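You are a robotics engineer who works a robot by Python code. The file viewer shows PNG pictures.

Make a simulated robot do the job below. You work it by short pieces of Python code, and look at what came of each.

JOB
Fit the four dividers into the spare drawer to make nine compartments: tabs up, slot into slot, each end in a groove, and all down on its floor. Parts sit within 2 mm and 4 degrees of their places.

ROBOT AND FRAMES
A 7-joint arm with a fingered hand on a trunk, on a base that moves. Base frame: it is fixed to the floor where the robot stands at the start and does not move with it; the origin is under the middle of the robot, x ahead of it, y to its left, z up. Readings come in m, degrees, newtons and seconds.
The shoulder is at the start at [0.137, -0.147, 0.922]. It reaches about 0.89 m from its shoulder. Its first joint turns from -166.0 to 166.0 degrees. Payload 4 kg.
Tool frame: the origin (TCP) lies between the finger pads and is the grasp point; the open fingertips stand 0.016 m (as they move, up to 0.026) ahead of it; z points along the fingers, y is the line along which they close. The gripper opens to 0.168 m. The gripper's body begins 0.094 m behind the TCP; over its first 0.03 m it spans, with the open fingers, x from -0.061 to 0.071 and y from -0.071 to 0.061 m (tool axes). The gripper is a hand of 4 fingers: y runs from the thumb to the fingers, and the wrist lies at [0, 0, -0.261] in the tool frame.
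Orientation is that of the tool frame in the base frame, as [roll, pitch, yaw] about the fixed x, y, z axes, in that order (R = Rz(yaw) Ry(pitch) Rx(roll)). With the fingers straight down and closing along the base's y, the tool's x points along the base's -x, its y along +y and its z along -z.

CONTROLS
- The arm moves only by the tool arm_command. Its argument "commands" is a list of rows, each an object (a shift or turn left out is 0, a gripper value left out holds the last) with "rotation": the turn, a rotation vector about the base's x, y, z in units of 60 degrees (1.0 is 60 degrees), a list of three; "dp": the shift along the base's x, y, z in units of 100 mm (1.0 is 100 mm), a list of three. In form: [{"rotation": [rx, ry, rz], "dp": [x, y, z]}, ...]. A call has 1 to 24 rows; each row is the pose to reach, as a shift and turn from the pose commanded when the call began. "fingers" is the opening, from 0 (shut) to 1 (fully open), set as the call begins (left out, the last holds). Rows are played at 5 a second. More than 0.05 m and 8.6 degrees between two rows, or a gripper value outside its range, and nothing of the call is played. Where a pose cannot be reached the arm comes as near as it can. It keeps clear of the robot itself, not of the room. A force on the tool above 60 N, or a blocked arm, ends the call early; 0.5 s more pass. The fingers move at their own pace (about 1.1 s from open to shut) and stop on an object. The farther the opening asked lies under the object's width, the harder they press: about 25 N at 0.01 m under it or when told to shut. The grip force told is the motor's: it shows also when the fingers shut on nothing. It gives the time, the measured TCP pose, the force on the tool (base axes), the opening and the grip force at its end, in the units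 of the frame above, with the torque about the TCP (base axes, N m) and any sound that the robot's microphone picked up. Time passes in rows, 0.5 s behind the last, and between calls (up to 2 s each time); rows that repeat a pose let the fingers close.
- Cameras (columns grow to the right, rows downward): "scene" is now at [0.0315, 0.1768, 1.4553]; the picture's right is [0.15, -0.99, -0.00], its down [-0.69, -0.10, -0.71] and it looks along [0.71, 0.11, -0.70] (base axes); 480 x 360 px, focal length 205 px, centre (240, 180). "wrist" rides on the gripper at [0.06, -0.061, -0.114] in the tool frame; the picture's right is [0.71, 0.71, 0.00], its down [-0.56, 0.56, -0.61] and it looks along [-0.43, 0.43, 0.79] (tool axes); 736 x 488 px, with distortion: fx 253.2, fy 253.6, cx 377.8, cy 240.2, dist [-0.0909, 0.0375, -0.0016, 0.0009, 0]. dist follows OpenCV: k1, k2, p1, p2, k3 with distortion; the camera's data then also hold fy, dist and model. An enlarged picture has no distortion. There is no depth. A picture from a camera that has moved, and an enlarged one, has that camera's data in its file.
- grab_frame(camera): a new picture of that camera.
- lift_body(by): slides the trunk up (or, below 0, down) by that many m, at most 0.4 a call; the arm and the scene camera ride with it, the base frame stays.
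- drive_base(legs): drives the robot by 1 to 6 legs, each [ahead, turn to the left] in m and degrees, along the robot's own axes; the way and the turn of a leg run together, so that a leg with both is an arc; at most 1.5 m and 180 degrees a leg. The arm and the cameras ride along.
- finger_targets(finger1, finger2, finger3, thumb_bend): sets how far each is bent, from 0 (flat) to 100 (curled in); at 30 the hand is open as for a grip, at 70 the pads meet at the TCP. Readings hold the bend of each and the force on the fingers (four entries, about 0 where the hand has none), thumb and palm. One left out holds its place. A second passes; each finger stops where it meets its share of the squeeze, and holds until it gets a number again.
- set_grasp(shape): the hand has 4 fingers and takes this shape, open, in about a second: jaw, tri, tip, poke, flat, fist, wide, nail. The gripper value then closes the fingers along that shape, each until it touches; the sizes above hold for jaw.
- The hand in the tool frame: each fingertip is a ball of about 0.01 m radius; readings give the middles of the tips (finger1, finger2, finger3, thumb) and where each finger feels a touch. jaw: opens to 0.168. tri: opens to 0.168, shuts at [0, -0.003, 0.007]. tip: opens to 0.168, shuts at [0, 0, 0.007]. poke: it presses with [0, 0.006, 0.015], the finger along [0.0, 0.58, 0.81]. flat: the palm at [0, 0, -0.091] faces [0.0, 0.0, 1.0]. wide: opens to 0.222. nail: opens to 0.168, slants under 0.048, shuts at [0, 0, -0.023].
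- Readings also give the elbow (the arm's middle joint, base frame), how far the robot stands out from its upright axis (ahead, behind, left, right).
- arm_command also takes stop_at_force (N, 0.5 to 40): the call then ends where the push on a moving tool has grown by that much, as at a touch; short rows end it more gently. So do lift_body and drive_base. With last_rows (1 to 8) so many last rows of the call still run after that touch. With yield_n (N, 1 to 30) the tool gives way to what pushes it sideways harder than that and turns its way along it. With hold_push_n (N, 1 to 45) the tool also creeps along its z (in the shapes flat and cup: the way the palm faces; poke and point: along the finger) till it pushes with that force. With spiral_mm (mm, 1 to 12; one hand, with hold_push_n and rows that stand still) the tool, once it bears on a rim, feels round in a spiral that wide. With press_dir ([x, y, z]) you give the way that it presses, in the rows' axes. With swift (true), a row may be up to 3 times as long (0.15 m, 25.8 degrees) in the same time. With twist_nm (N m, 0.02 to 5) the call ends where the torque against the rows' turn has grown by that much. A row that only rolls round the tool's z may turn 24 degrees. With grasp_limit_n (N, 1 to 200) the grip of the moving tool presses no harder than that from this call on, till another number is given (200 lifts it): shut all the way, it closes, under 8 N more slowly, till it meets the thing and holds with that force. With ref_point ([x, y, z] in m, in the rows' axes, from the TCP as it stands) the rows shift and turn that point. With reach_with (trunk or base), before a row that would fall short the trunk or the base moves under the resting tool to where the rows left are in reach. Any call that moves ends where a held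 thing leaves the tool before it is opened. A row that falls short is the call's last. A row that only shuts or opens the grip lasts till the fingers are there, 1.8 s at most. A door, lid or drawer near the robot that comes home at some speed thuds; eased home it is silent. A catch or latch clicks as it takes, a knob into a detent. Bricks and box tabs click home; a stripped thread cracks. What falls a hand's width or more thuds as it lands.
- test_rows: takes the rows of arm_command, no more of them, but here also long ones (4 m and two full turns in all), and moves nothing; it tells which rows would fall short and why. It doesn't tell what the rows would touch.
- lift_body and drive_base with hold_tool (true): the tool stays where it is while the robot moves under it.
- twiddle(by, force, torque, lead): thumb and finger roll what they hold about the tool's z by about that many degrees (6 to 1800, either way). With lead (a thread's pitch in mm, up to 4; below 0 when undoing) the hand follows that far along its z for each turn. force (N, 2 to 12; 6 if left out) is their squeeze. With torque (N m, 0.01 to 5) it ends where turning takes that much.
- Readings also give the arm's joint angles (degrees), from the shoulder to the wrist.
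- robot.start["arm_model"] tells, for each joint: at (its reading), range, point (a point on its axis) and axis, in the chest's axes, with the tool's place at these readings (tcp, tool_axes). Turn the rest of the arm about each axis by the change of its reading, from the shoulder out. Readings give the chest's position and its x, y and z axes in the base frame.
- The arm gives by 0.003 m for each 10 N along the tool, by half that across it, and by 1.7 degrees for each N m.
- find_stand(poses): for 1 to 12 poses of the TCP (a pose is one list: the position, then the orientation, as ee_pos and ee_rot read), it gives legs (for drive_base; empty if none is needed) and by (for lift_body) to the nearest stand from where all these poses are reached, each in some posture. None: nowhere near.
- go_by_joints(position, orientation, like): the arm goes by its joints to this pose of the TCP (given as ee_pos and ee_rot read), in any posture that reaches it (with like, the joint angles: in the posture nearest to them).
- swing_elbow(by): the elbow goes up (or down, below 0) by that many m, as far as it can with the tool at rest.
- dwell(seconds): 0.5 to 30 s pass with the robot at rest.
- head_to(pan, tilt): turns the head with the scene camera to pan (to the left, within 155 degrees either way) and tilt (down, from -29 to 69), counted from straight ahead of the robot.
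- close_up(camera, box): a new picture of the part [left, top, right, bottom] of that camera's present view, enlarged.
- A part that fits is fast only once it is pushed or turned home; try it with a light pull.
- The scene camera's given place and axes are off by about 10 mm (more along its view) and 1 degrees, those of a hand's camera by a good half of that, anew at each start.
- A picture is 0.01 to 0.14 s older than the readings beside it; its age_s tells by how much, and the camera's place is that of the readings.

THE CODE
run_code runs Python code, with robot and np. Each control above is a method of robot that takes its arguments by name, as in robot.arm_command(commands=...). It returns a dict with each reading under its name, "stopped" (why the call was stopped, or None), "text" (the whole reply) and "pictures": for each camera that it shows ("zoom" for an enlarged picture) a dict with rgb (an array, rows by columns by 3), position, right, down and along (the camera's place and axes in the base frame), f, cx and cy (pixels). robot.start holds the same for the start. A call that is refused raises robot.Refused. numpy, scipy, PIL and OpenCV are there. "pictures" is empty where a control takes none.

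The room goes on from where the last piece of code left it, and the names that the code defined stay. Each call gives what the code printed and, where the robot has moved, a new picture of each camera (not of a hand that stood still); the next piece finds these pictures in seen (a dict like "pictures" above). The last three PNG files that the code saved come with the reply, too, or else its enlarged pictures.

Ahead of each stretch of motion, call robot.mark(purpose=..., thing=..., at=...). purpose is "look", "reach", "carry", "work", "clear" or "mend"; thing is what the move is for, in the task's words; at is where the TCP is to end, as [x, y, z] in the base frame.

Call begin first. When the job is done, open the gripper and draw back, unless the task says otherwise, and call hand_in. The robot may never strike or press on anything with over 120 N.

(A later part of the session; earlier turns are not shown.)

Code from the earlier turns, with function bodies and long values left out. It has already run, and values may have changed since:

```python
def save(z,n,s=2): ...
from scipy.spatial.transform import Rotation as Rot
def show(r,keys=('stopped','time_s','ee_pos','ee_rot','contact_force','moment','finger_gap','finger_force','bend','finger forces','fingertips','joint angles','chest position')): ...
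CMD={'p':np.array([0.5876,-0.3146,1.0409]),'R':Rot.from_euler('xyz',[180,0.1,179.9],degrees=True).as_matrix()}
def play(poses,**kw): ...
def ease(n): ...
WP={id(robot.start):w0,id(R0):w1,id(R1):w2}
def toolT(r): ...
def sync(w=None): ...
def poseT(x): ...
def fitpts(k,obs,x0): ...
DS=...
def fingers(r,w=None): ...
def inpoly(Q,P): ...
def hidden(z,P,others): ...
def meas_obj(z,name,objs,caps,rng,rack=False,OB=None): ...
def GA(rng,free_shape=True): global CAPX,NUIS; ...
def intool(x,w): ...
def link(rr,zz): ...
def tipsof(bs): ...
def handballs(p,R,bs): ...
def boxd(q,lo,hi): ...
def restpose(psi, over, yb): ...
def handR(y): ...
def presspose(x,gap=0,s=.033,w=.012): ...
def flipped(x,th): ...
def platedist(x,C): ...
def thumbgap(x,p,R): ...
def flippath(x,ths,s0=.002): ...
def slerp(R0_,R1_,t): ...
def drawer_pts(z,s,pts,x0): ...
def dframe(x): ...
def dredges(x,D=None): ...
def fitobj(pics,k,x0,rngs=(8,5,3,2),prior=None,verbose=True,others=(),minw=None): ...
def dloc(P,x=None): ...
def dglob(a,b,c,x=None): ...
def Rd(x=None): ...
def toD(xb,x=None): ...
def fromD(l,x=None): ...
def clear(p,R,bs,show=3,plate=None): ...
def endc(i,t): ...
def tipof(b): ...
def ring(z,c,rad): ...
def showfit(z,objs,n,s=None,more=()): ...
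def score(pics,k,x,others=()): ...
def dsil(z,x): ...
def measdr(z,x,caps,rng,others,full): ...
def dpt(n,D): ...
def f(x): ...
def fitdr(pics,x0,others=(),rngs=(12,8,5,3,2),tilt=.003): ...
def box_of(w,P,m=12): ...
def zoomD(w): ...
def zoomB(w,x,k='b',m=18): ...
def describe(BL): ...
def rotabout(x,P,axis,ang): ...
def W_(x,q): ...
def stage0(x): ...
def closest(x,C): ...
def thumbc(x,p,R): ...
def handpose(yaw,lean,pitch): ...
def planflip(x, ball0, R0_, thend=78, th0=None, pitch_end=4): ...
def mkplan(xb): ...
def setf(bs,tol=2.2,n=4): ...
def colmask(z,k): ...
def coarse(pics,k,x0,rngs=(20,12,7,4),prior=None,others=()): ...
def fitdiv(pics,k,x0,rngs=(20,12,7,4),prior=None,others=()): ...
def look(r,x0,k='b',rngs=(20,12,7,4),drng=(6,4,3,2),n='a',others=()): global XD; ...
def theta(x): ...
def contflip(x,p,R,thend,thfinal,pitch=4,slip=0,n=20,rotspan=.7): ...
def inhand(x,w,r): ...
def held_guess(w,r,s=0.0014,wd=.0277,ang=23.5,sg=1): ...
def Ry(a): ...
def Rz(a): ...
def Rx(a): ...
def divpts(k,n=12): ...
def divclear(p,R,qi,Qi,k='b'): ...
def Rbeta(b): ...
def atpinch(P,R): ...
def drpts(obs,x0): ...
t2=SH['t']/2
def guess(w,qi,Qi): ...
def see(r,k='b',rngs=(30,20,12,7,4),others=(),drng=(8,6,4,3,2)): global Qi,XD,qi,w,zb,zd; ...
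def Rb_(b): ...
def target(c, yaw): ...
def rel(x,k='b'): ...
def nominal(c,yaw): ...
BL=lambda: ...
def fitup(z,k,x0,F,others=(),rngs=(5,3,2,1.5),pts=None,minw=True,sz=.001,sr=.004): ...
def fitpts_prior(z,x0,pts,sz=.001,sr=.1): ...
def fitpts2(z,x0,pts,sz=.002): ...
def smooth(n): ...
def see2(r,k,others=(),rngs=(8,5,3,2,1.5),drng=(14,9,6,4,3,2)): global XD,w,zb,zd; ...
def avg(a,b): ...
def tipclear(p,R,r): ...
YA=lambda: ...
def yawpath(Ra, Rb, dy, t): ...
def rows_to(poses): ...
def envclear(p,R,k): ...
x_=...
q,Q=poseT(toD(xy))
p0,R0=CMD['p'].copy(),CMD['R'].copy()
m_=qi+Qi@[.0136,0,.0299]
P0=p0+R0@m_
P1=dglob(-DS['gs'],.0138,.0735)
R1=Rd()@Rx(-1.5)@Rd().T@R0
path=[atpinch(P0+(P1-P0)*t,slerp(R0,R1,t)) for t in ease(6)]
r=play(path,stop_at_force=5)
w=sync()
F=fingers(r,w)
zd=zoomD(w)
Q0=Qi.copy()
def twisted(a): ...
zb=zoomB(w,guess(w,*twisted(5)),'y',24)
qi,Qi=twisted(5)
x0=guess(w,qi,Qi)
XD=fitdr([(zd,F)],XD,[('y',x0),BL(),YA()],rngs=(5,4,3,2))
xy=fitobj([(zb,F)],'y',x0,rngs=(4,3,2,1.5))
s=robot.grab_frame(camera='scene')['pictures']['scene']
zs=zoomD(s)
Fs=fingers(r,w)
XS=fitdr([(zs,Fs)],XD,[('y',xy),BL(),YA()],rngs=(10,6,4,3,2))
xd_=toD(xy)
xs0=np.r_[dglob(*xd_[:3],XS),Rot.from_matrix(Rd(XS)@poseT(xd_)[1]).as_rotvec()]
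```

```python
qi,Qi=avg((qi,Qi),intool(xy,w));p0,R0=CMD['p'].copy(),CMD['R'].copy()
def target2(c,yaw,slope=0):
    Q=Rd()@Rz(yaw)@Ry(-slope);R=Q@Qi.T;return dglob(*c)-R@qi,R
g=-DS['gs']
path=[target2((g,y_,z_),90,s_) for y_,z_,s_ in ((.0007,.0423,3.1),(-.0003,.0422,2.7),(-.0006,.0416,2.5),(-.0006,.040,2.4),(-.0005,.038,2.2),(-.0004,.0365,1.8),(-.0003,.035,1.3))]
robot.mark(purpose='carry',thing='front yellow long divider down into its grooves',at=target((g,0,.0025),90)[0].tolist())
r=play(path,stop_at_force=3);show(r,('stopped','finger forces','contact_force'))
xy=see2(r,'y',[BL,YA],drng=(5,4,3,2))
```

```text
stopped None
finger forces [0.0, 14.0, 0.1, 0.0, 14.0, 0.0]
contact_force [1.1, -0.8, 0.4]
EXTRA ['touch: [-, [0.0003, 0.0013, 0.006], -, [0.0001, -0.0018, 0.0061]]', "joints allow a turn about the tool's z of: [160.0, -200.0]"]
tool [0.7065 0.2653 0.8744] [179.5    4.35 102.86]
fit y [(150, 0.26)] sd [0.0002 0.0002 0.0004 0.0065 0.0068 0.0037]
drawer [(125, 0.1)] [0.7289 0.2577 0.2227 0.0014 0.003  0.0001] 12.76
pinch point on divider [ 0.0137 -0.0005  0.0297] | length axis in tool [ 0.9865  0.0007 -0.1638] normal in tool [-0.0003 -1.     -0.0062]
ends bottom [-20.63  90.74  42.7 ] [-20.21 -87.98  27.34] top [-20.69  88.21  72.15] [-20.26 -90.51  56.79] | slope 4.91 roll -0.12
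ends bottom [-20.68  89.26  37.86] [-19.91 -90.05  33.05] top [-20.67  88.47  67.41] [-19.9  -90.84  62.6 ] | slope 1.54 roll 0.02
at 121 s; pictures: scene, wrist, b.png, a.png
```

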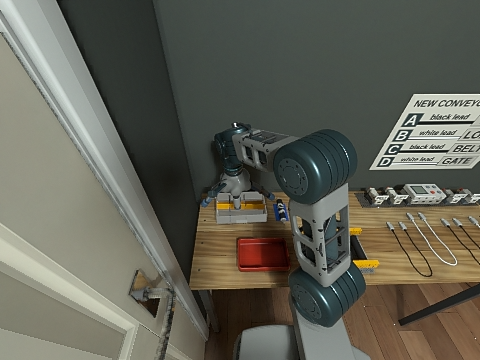

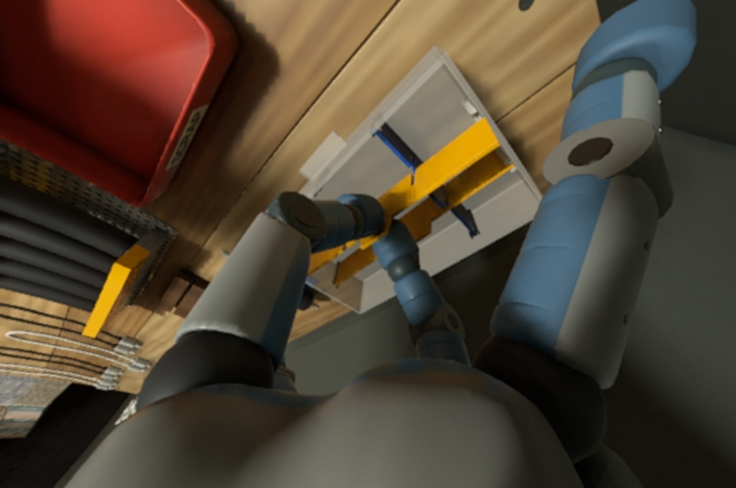

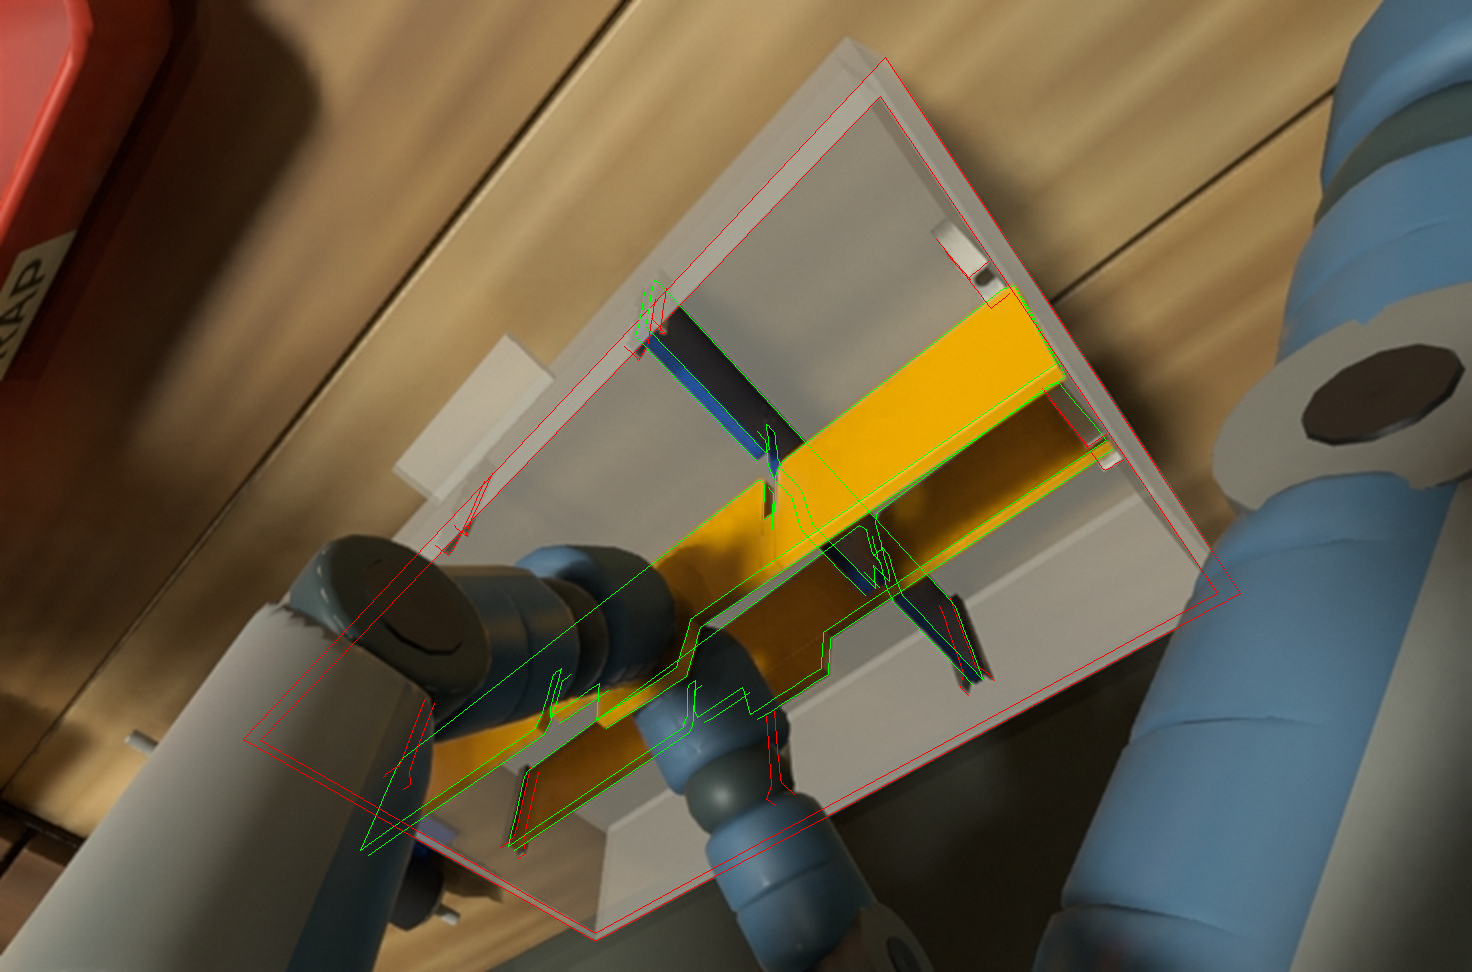

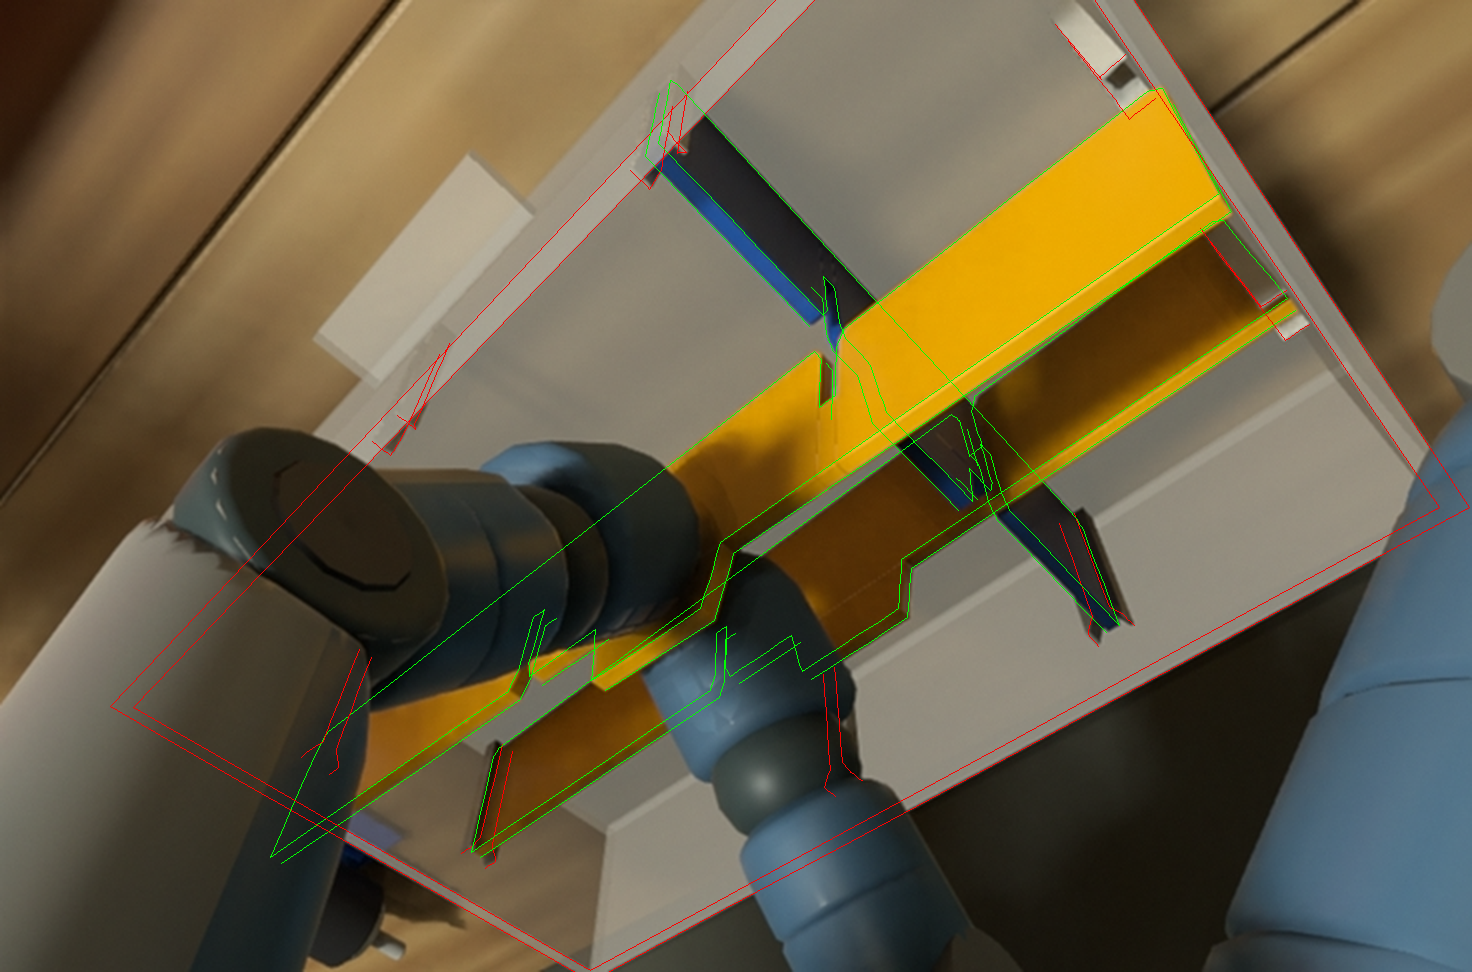

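```python
s=robot.grab_frame(camera='scene')['pictures']['scene'];zs=zoomD(s)
Fs=fingers(r,w);XS=fitdr([(zs,Fs)],XS,[('y',xy),BL(),YA()],rngs=(6,4,3,2))
xd_=toD(xy);xs0=np.r_[dglob(*xd_[:3],XS),Rot.from_matrix(Rd(XS)@poseT(xd_)[1]).as_rotvec()]
def pr(y): d=toD(y,XS);Q=poseT(d)[1];return np.r_[(d[0]-xd_[0])/.0001,Q[2,1]/.002,Q[0,0]/.001]
xs=fitobj([(zs,Fs)],'y',xs0,rngs=(4,3,2),prior=pr)
q,Q=poseT(toD(xs,XS));print('scene: bottom corners',(q+Q@[.08969,0,0])*1000,(q-Q@[.08969,0,0])*1000)
showfit(zs,[('y',xs),('d',XS)],'b',3)
zl=robot.close_up(camera='wrist',box=box_of(w,[dglob(-.03,.08,.035),dglob(-.01,.095,.05),dglob(-.03,.095,.045),dglob(-.01,.08,.05)],14))['pictures']['zoom'];showfit(zl,[('y',xy),('d',XD)],'a');save(zs,'c',3)
```

```text
drawer [(158, 0.4)] [ 0.7291  0.2603  0.2221  0.     -0.      0.    ] 12.73
fit y [(85, 0.11)] sd [0.0001 0.0003 0.0002 0.0057 0.0069 0.001 ]
scene: bottom corners [-20.4189  90.8766  42.8595] [-20.419  -87.8252  27.2758]
at 121 s; pictures: b.png, a.png, c.png
```

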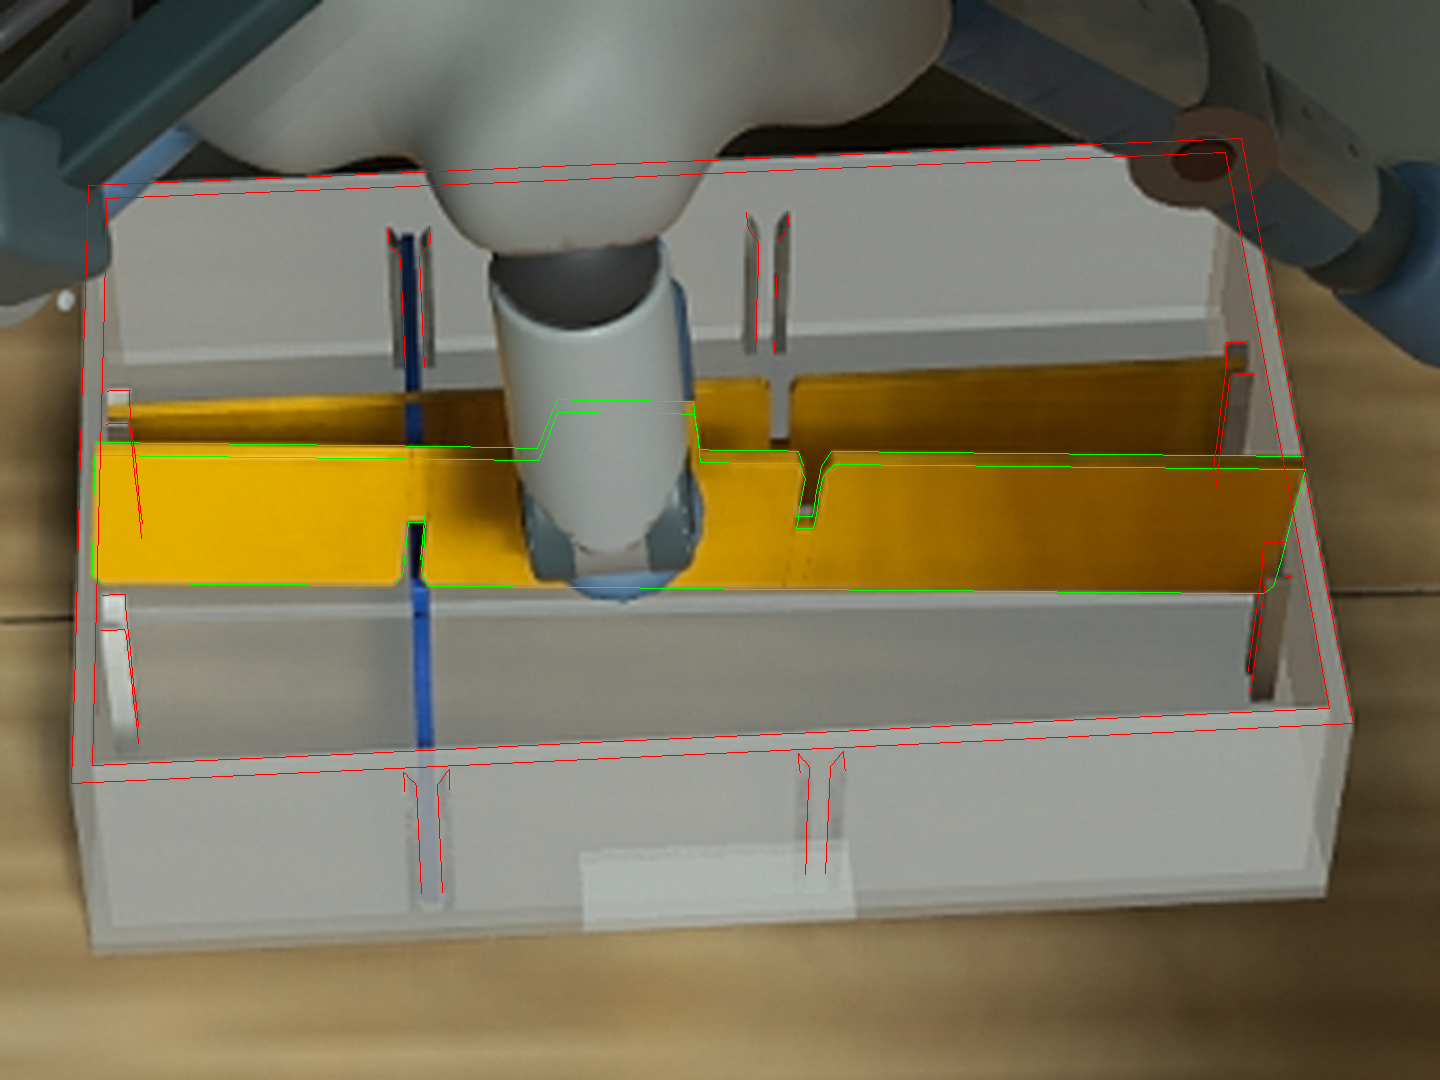

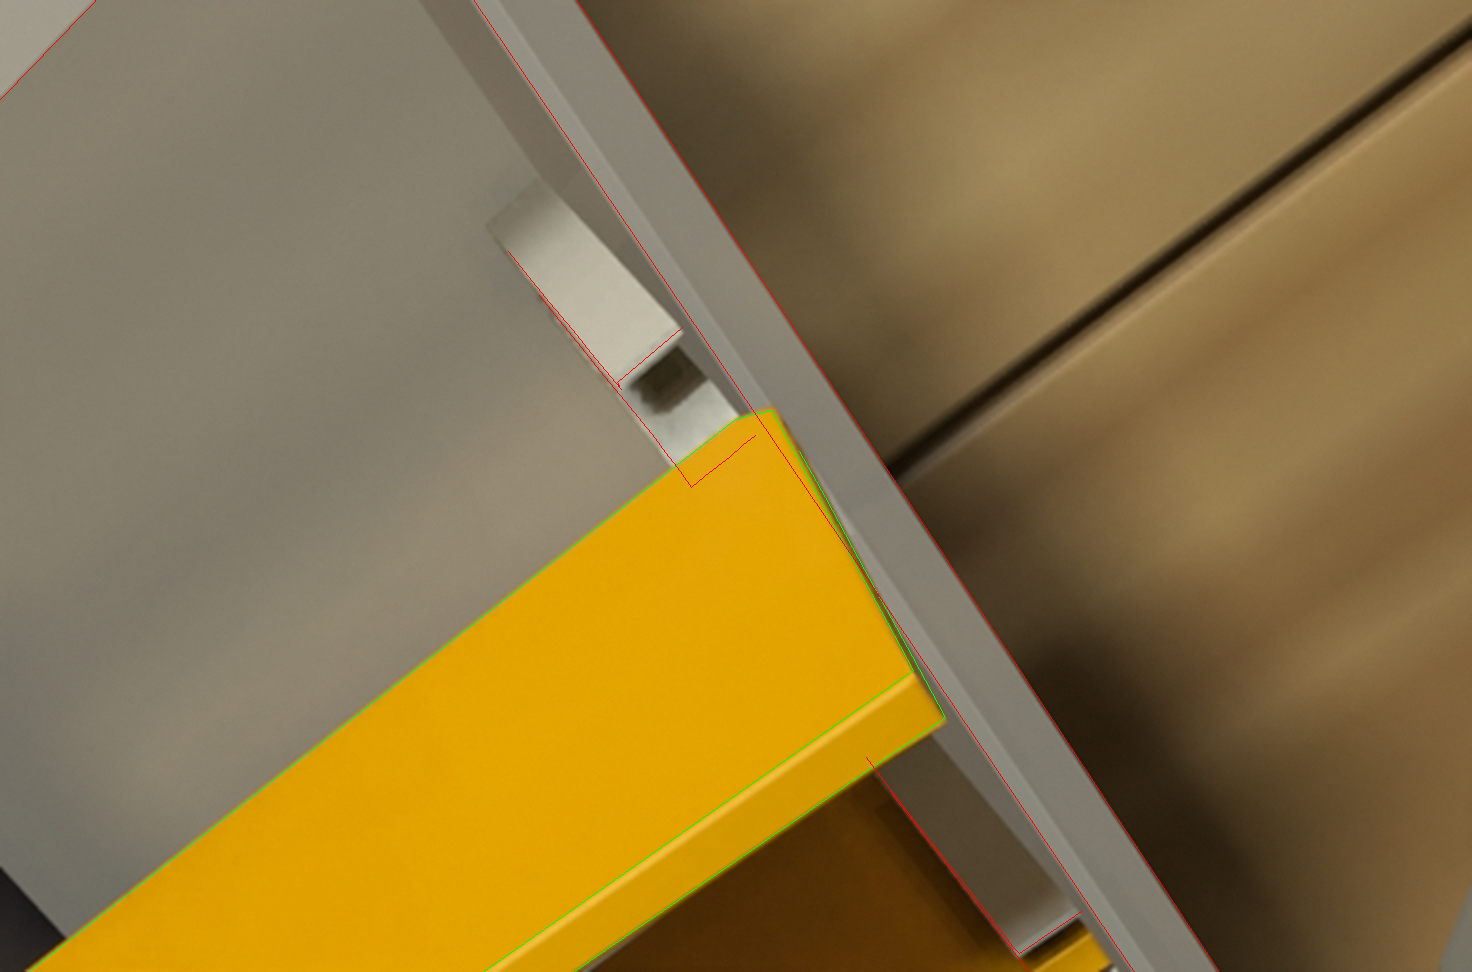

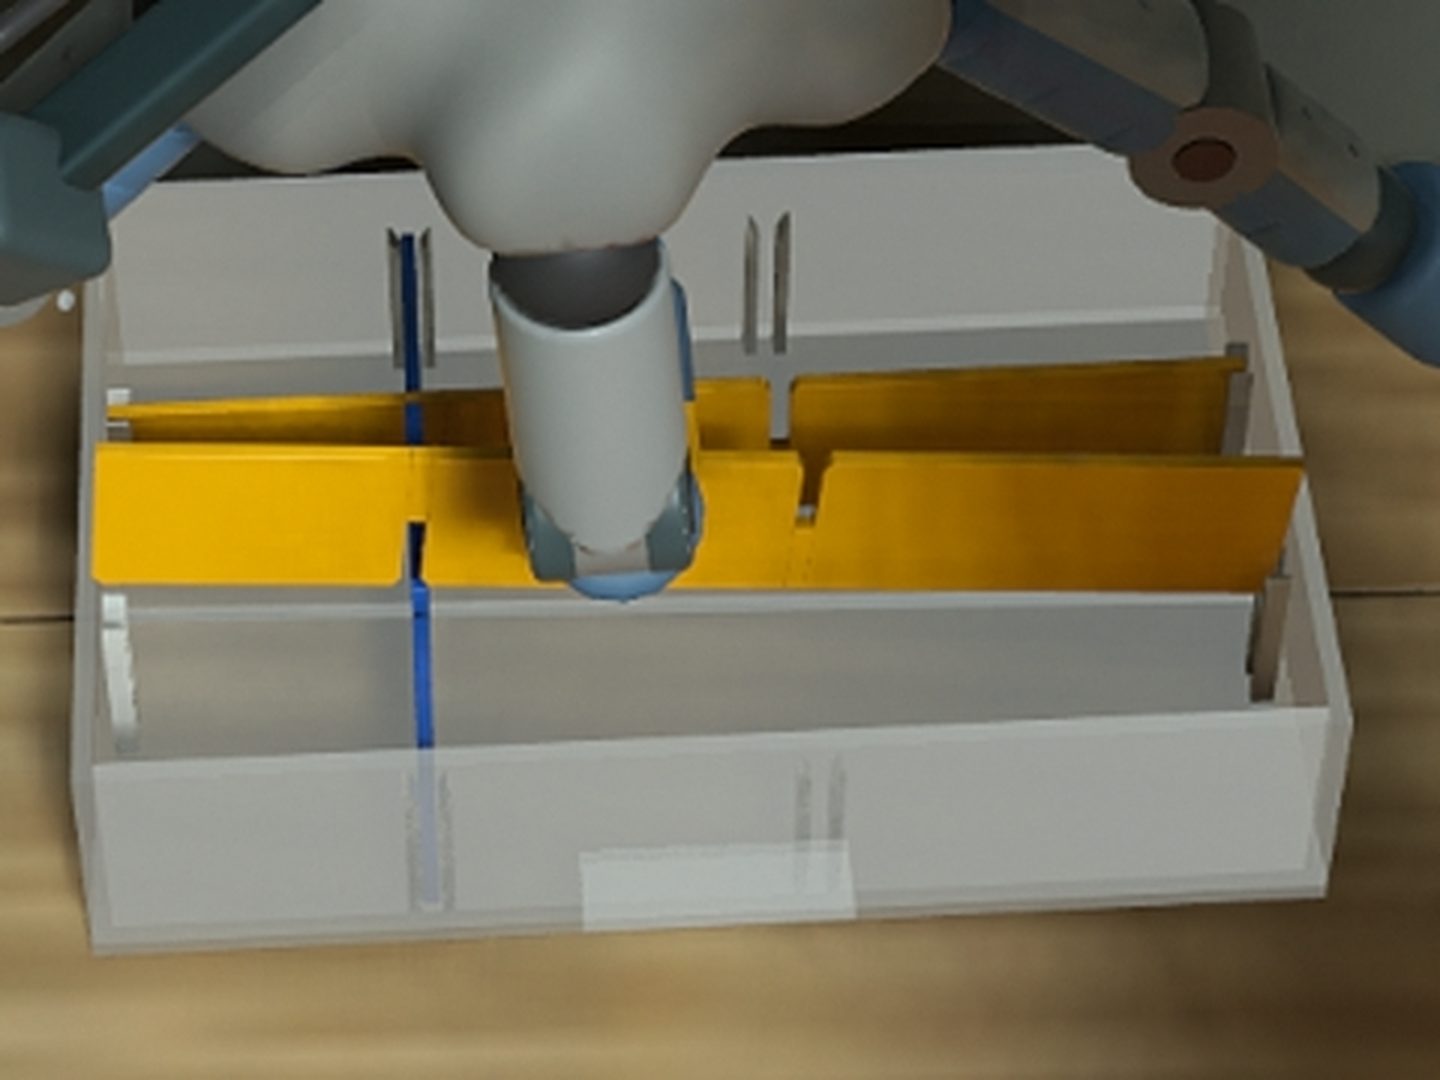

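```python
p0,R0=CMD['p'].copy(),CMD['R'].copy();m_=qi+Qi@[.0137,0,.0298];P0=p0+R0@m_;print(dloc(P0))
P1=P0+Rd()@[.0002,-.0002,.0037];R1=Rd()@Rx(-.8)@Rd().T@R0
path=[atpinch(P0+(P1-P0)*t,slerp(R0,R1,t)) for t in (.35,.7,1)]
robot.mark(purpose='mend',thing='front yellow long divider: ease its left corner off the rim',at=path[-1][0].tolist())
r=play(path,stop_at_force=3);show(r,('stopped','finger forces','contact_force'))
xy=see2(r,'y',[BL,YA],rngs=(14,9,6,4,2,1.5),drng=(5,4,3,2))
```

```text
[-0.0203  0.0125  0.0656]
stopped None
finger forces [0.0, 13.8, 0.1, 0.0, 13.8, 0.0]
contact_force [-0.6, 0.9, -0.5]
EXTRA ['touch: [-, [-0.0003, 0.0009, 0.0061], -, [-0.0006, -0.0006, 0.0065]]', "joints allow a turn about the tool's z of: [160.0, -190.0]"]
tool [0.7089 0.2653 0.876 ] [179.58   5.36 102.84]
fit y [(147, 0.35)] sd [0.0002 0.0001 0.0005 0.0058 0.0051 0.0034]
drawer [(125, 0.09)] [0.7306 0.2575 0.2231 0.     0.0013 0.0001] 12.78
pinch point on divider [ 0.0137 -0.0002  0.0303] | length axis in tool [ 0.9915  0.0019 -0.1302] normal in tool [-0.0003 -0.9999 -0.0167]
ends bottom [-19.67  89.3   41.25] [-19.67 -89.96  34.84] top [-19.38  88.25  70.79] [-19.38 -91.01  64.38] | slope 2.05 roll 0.55
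ends bottom [-19.86  88.59  39.65] [-19.24 -90.77  37.72] top [-19.81  88.27  69.21] [-19.19 -91.09  67.28] | slope 0.62 roll 0.09
at 122 s; pictures: scene, wrist, b.png, a.png
```

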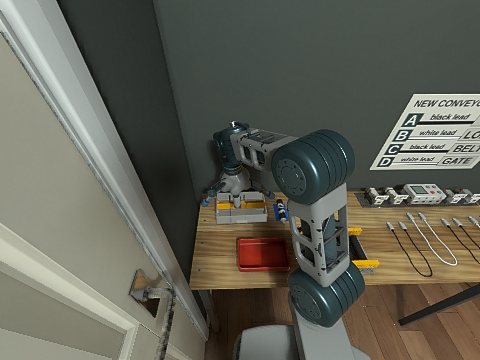

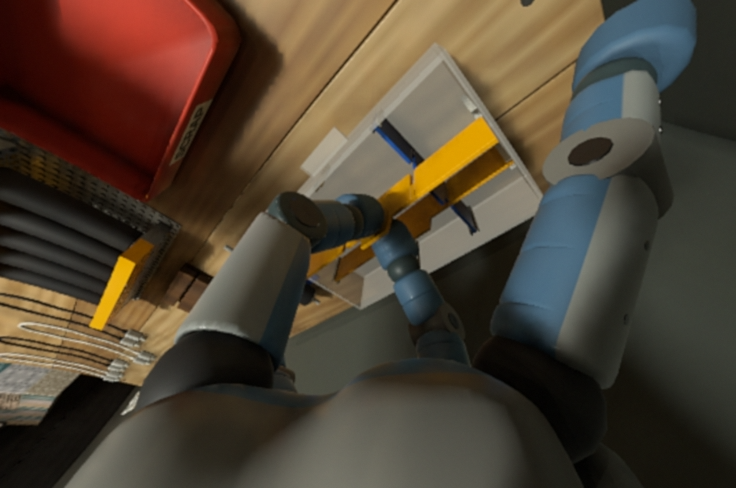

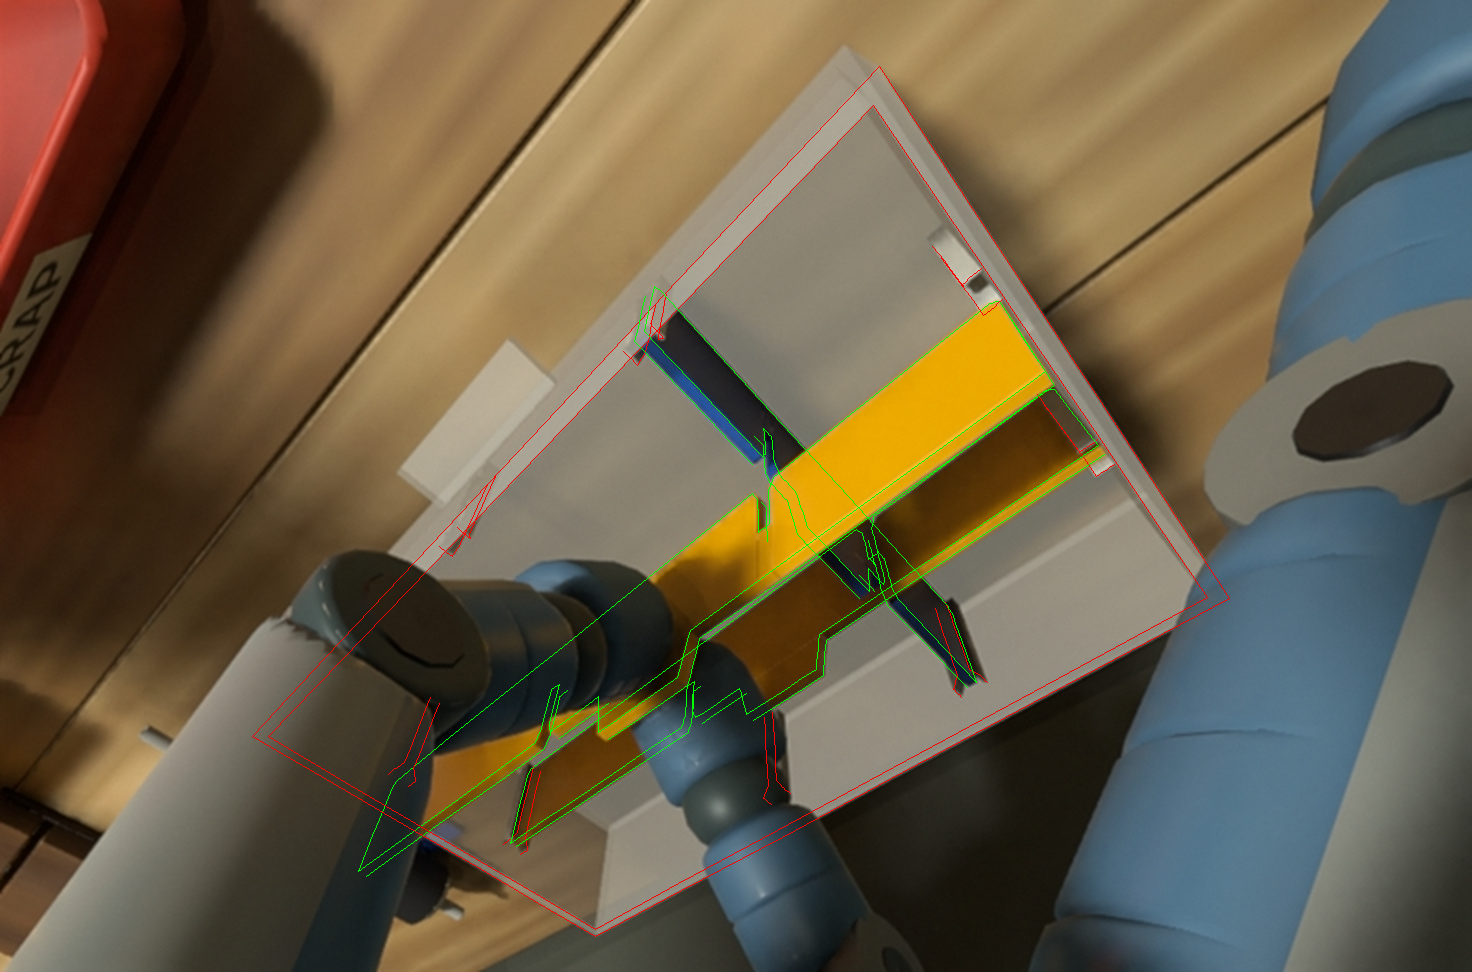

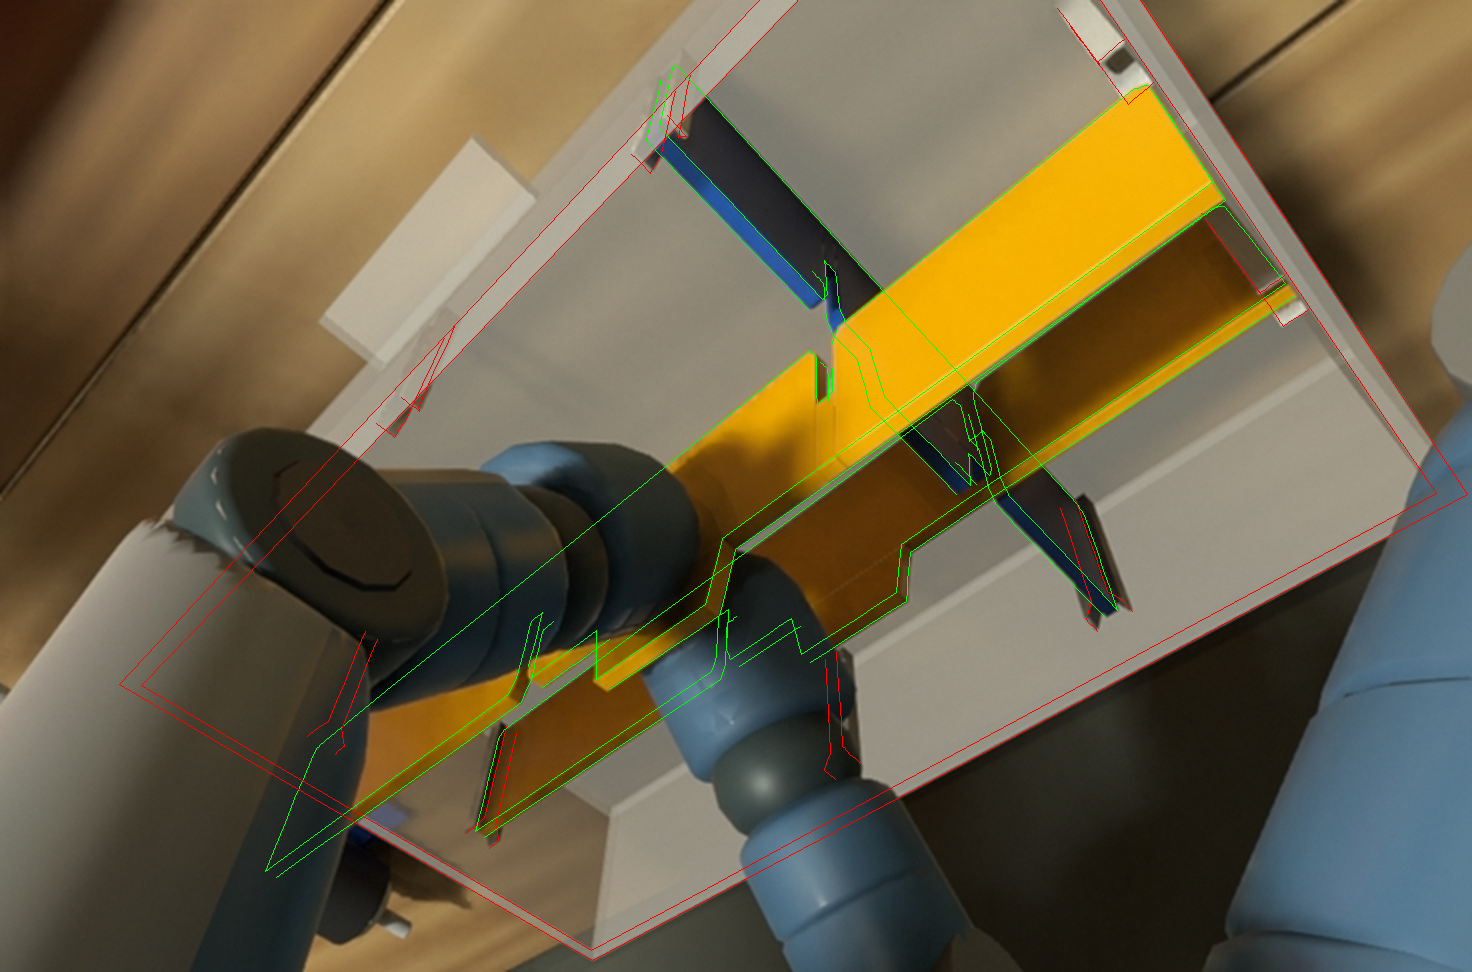

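```python
path=[target2((g,y_,z_),90,s_) for y_,z_,s_ in ((-.001,.0372,.55),(-.0006,.0352,.4),(-.0003,.033,.2),(-.0001,.031,0),(0,.0285,0),(0,.026,0),(0,.0235,0))]
robot.mark(purpose='carry',thing='front yellow long divider down into its grooves',at=target((g,0,.0025),90)[0].tolist())
r=play(path,stop_at_force=3);show(r,('stopped','finger forces','contact_force'))
xy=see2(r,'y',[BL,YA],rngs=(14,9,6,4,2,1.5),drng=(5,4,3,2))
```

```text
stopped None
finger forces [0.0, 13.7, 0.0, 0.0, 13.8, 0.0]
contact_force [0.4, 0.3, 0.3]
EXTRA ['touch: [-, [-0.0001, 0.0002, 0.0057], -, [0.0, -0.0013, 0.0059]]', "joints allow a turn about the tool's z of: [160.0, -200.0]"]
tool [0.7072 0.2677 0.8604] [179.21   5.78 102.85]
fit y [(138, 0.27)] sd [0.0003 0.0002 0.0006 0.0073 0.0063 0.0043]
drawer [(116, 0.1)] [ 0.7297  0.2584  0.2246 -0.      0.0045  0.0006] 12.87
pinch point on divider [ 0.0138 -0.0001  0.0305] | length axis in tool [ 0.9938 -0.0033 -0.1108] normal in tool [-0.0039 -1.     -0.0053]
ends bottom [-19.77  90.07  23.04] [-18.97 -89.3   22.05] top [-19.99  89.9   52.6 ] [-19.2  -89.47  51.61] | slope 0.32 roll -0.44
ends bottom [-20.03  90.01  23.19] [-19.53 -89.36  23.15] top [-20.17  90.01  52.75] [-19.67 -89.37  52.71] | slope 0.01 roll -0.27
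at 124 s; pictures: scene, wrist, b.png, a.png
```

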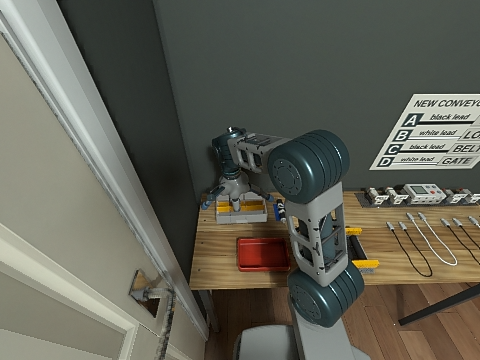

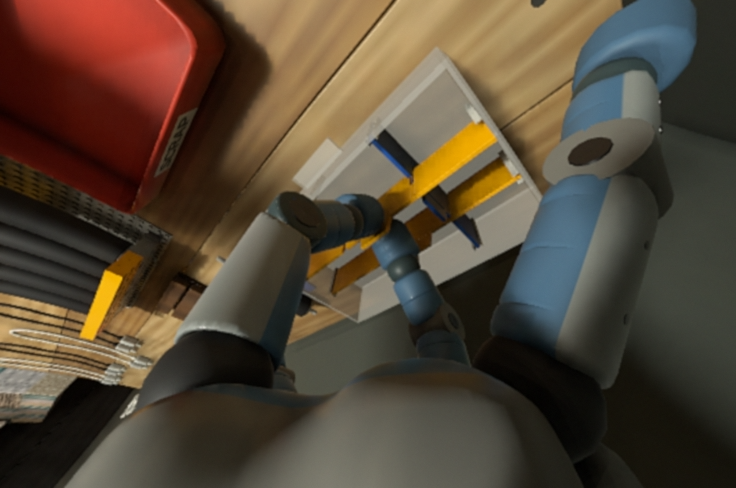

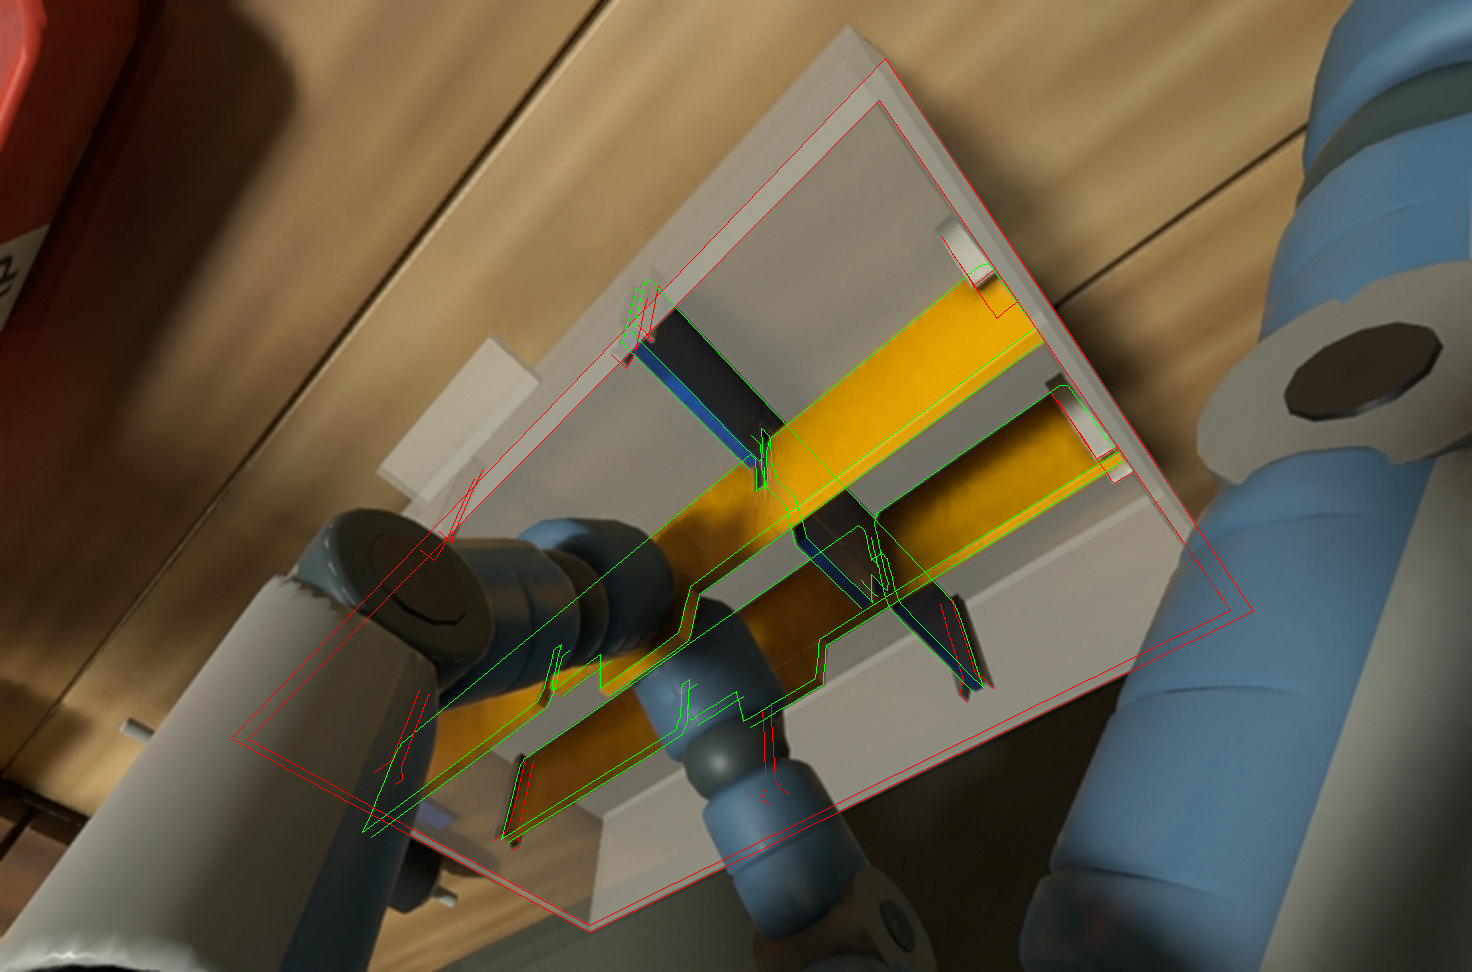

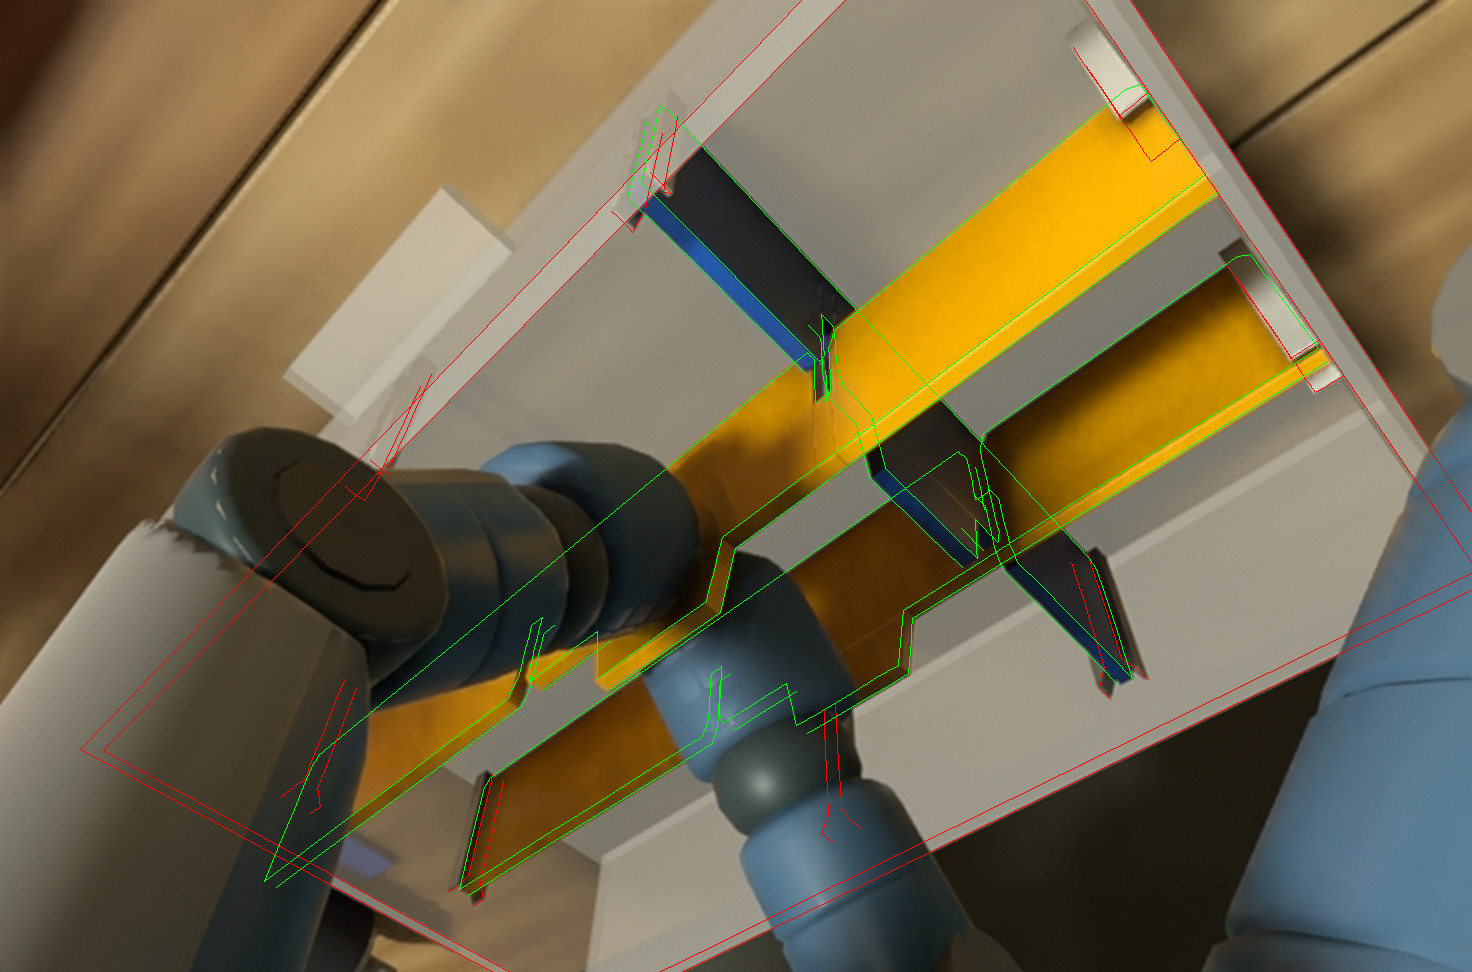

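```python
path=[target((g,0,z_),90) for z_ in (.020,.016,.012,.008,.005,.003,.002,.0011)]
print(clear(*path[-1],[11,70,7,70],5))
r=play(path,stop_at_force=4);show(r,('stopped','finger forces','contact_force'))
xy=see2(r,'y',[BL,YA],rngs=(8,6,4,2,1.5),drng=(4,3,2,2))
```

```text
[((3, 'front'), np.float64(-1.3)), ((2, 'right'), np.float64(13.0)), ((3, 'ribs'), np.float64(13.5)), ((3, 'floor'), np.float64(14.3)), ((1, 'floor'), np.float64(15.6))]
stopped None
finger forces [0.0, 14.1, 0.0, 0.0, 14.3, 0.0]
contact_force [-0.3, -0.6, 2.4]
EXTRA ['touch: [-, [0.0001, 0.0012, 0.0059], -, [-0.0003, -0.001, 0.0057]]', "joints allow a turn about the tool's z of: [160.0, -200.0]"]
tool [0.7075 0.2665 0.8395] [179.48   5.91 102.54]
fit y [(140, 0.12)] sd [0.0003 0.0002 0.0006 0.008  0.0066 0.0047]
drawer [(98, 0.11)] [0.7296 0.2577 0.2233 0.0001 0.002  0.0004] 12.79
pinch point on divider [ 0.0128 -0.0008  0.028 ] | length axis in tool [ 0.9951 -0.0002 -0.0988] normal in tool [-0.0005 -1.     -0.0028]
ends bottom [-20.27  90.01   3.63] [-20.86 -89.36   4.75] top [-20.45  90.2   33.19] [-21.04 -89.17  34.31] | slope -0.36 roll -0.35
ends bottom [-19.7   89.23   2.27] [-20.02 -90.14   2.2 ] top [-19.71  89.22  31.83] [-20.02 -90.16  31.76] | slope 0.02 roll -0.01
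at 126 s; pictures: scene, wrist, b.png, a.png
```

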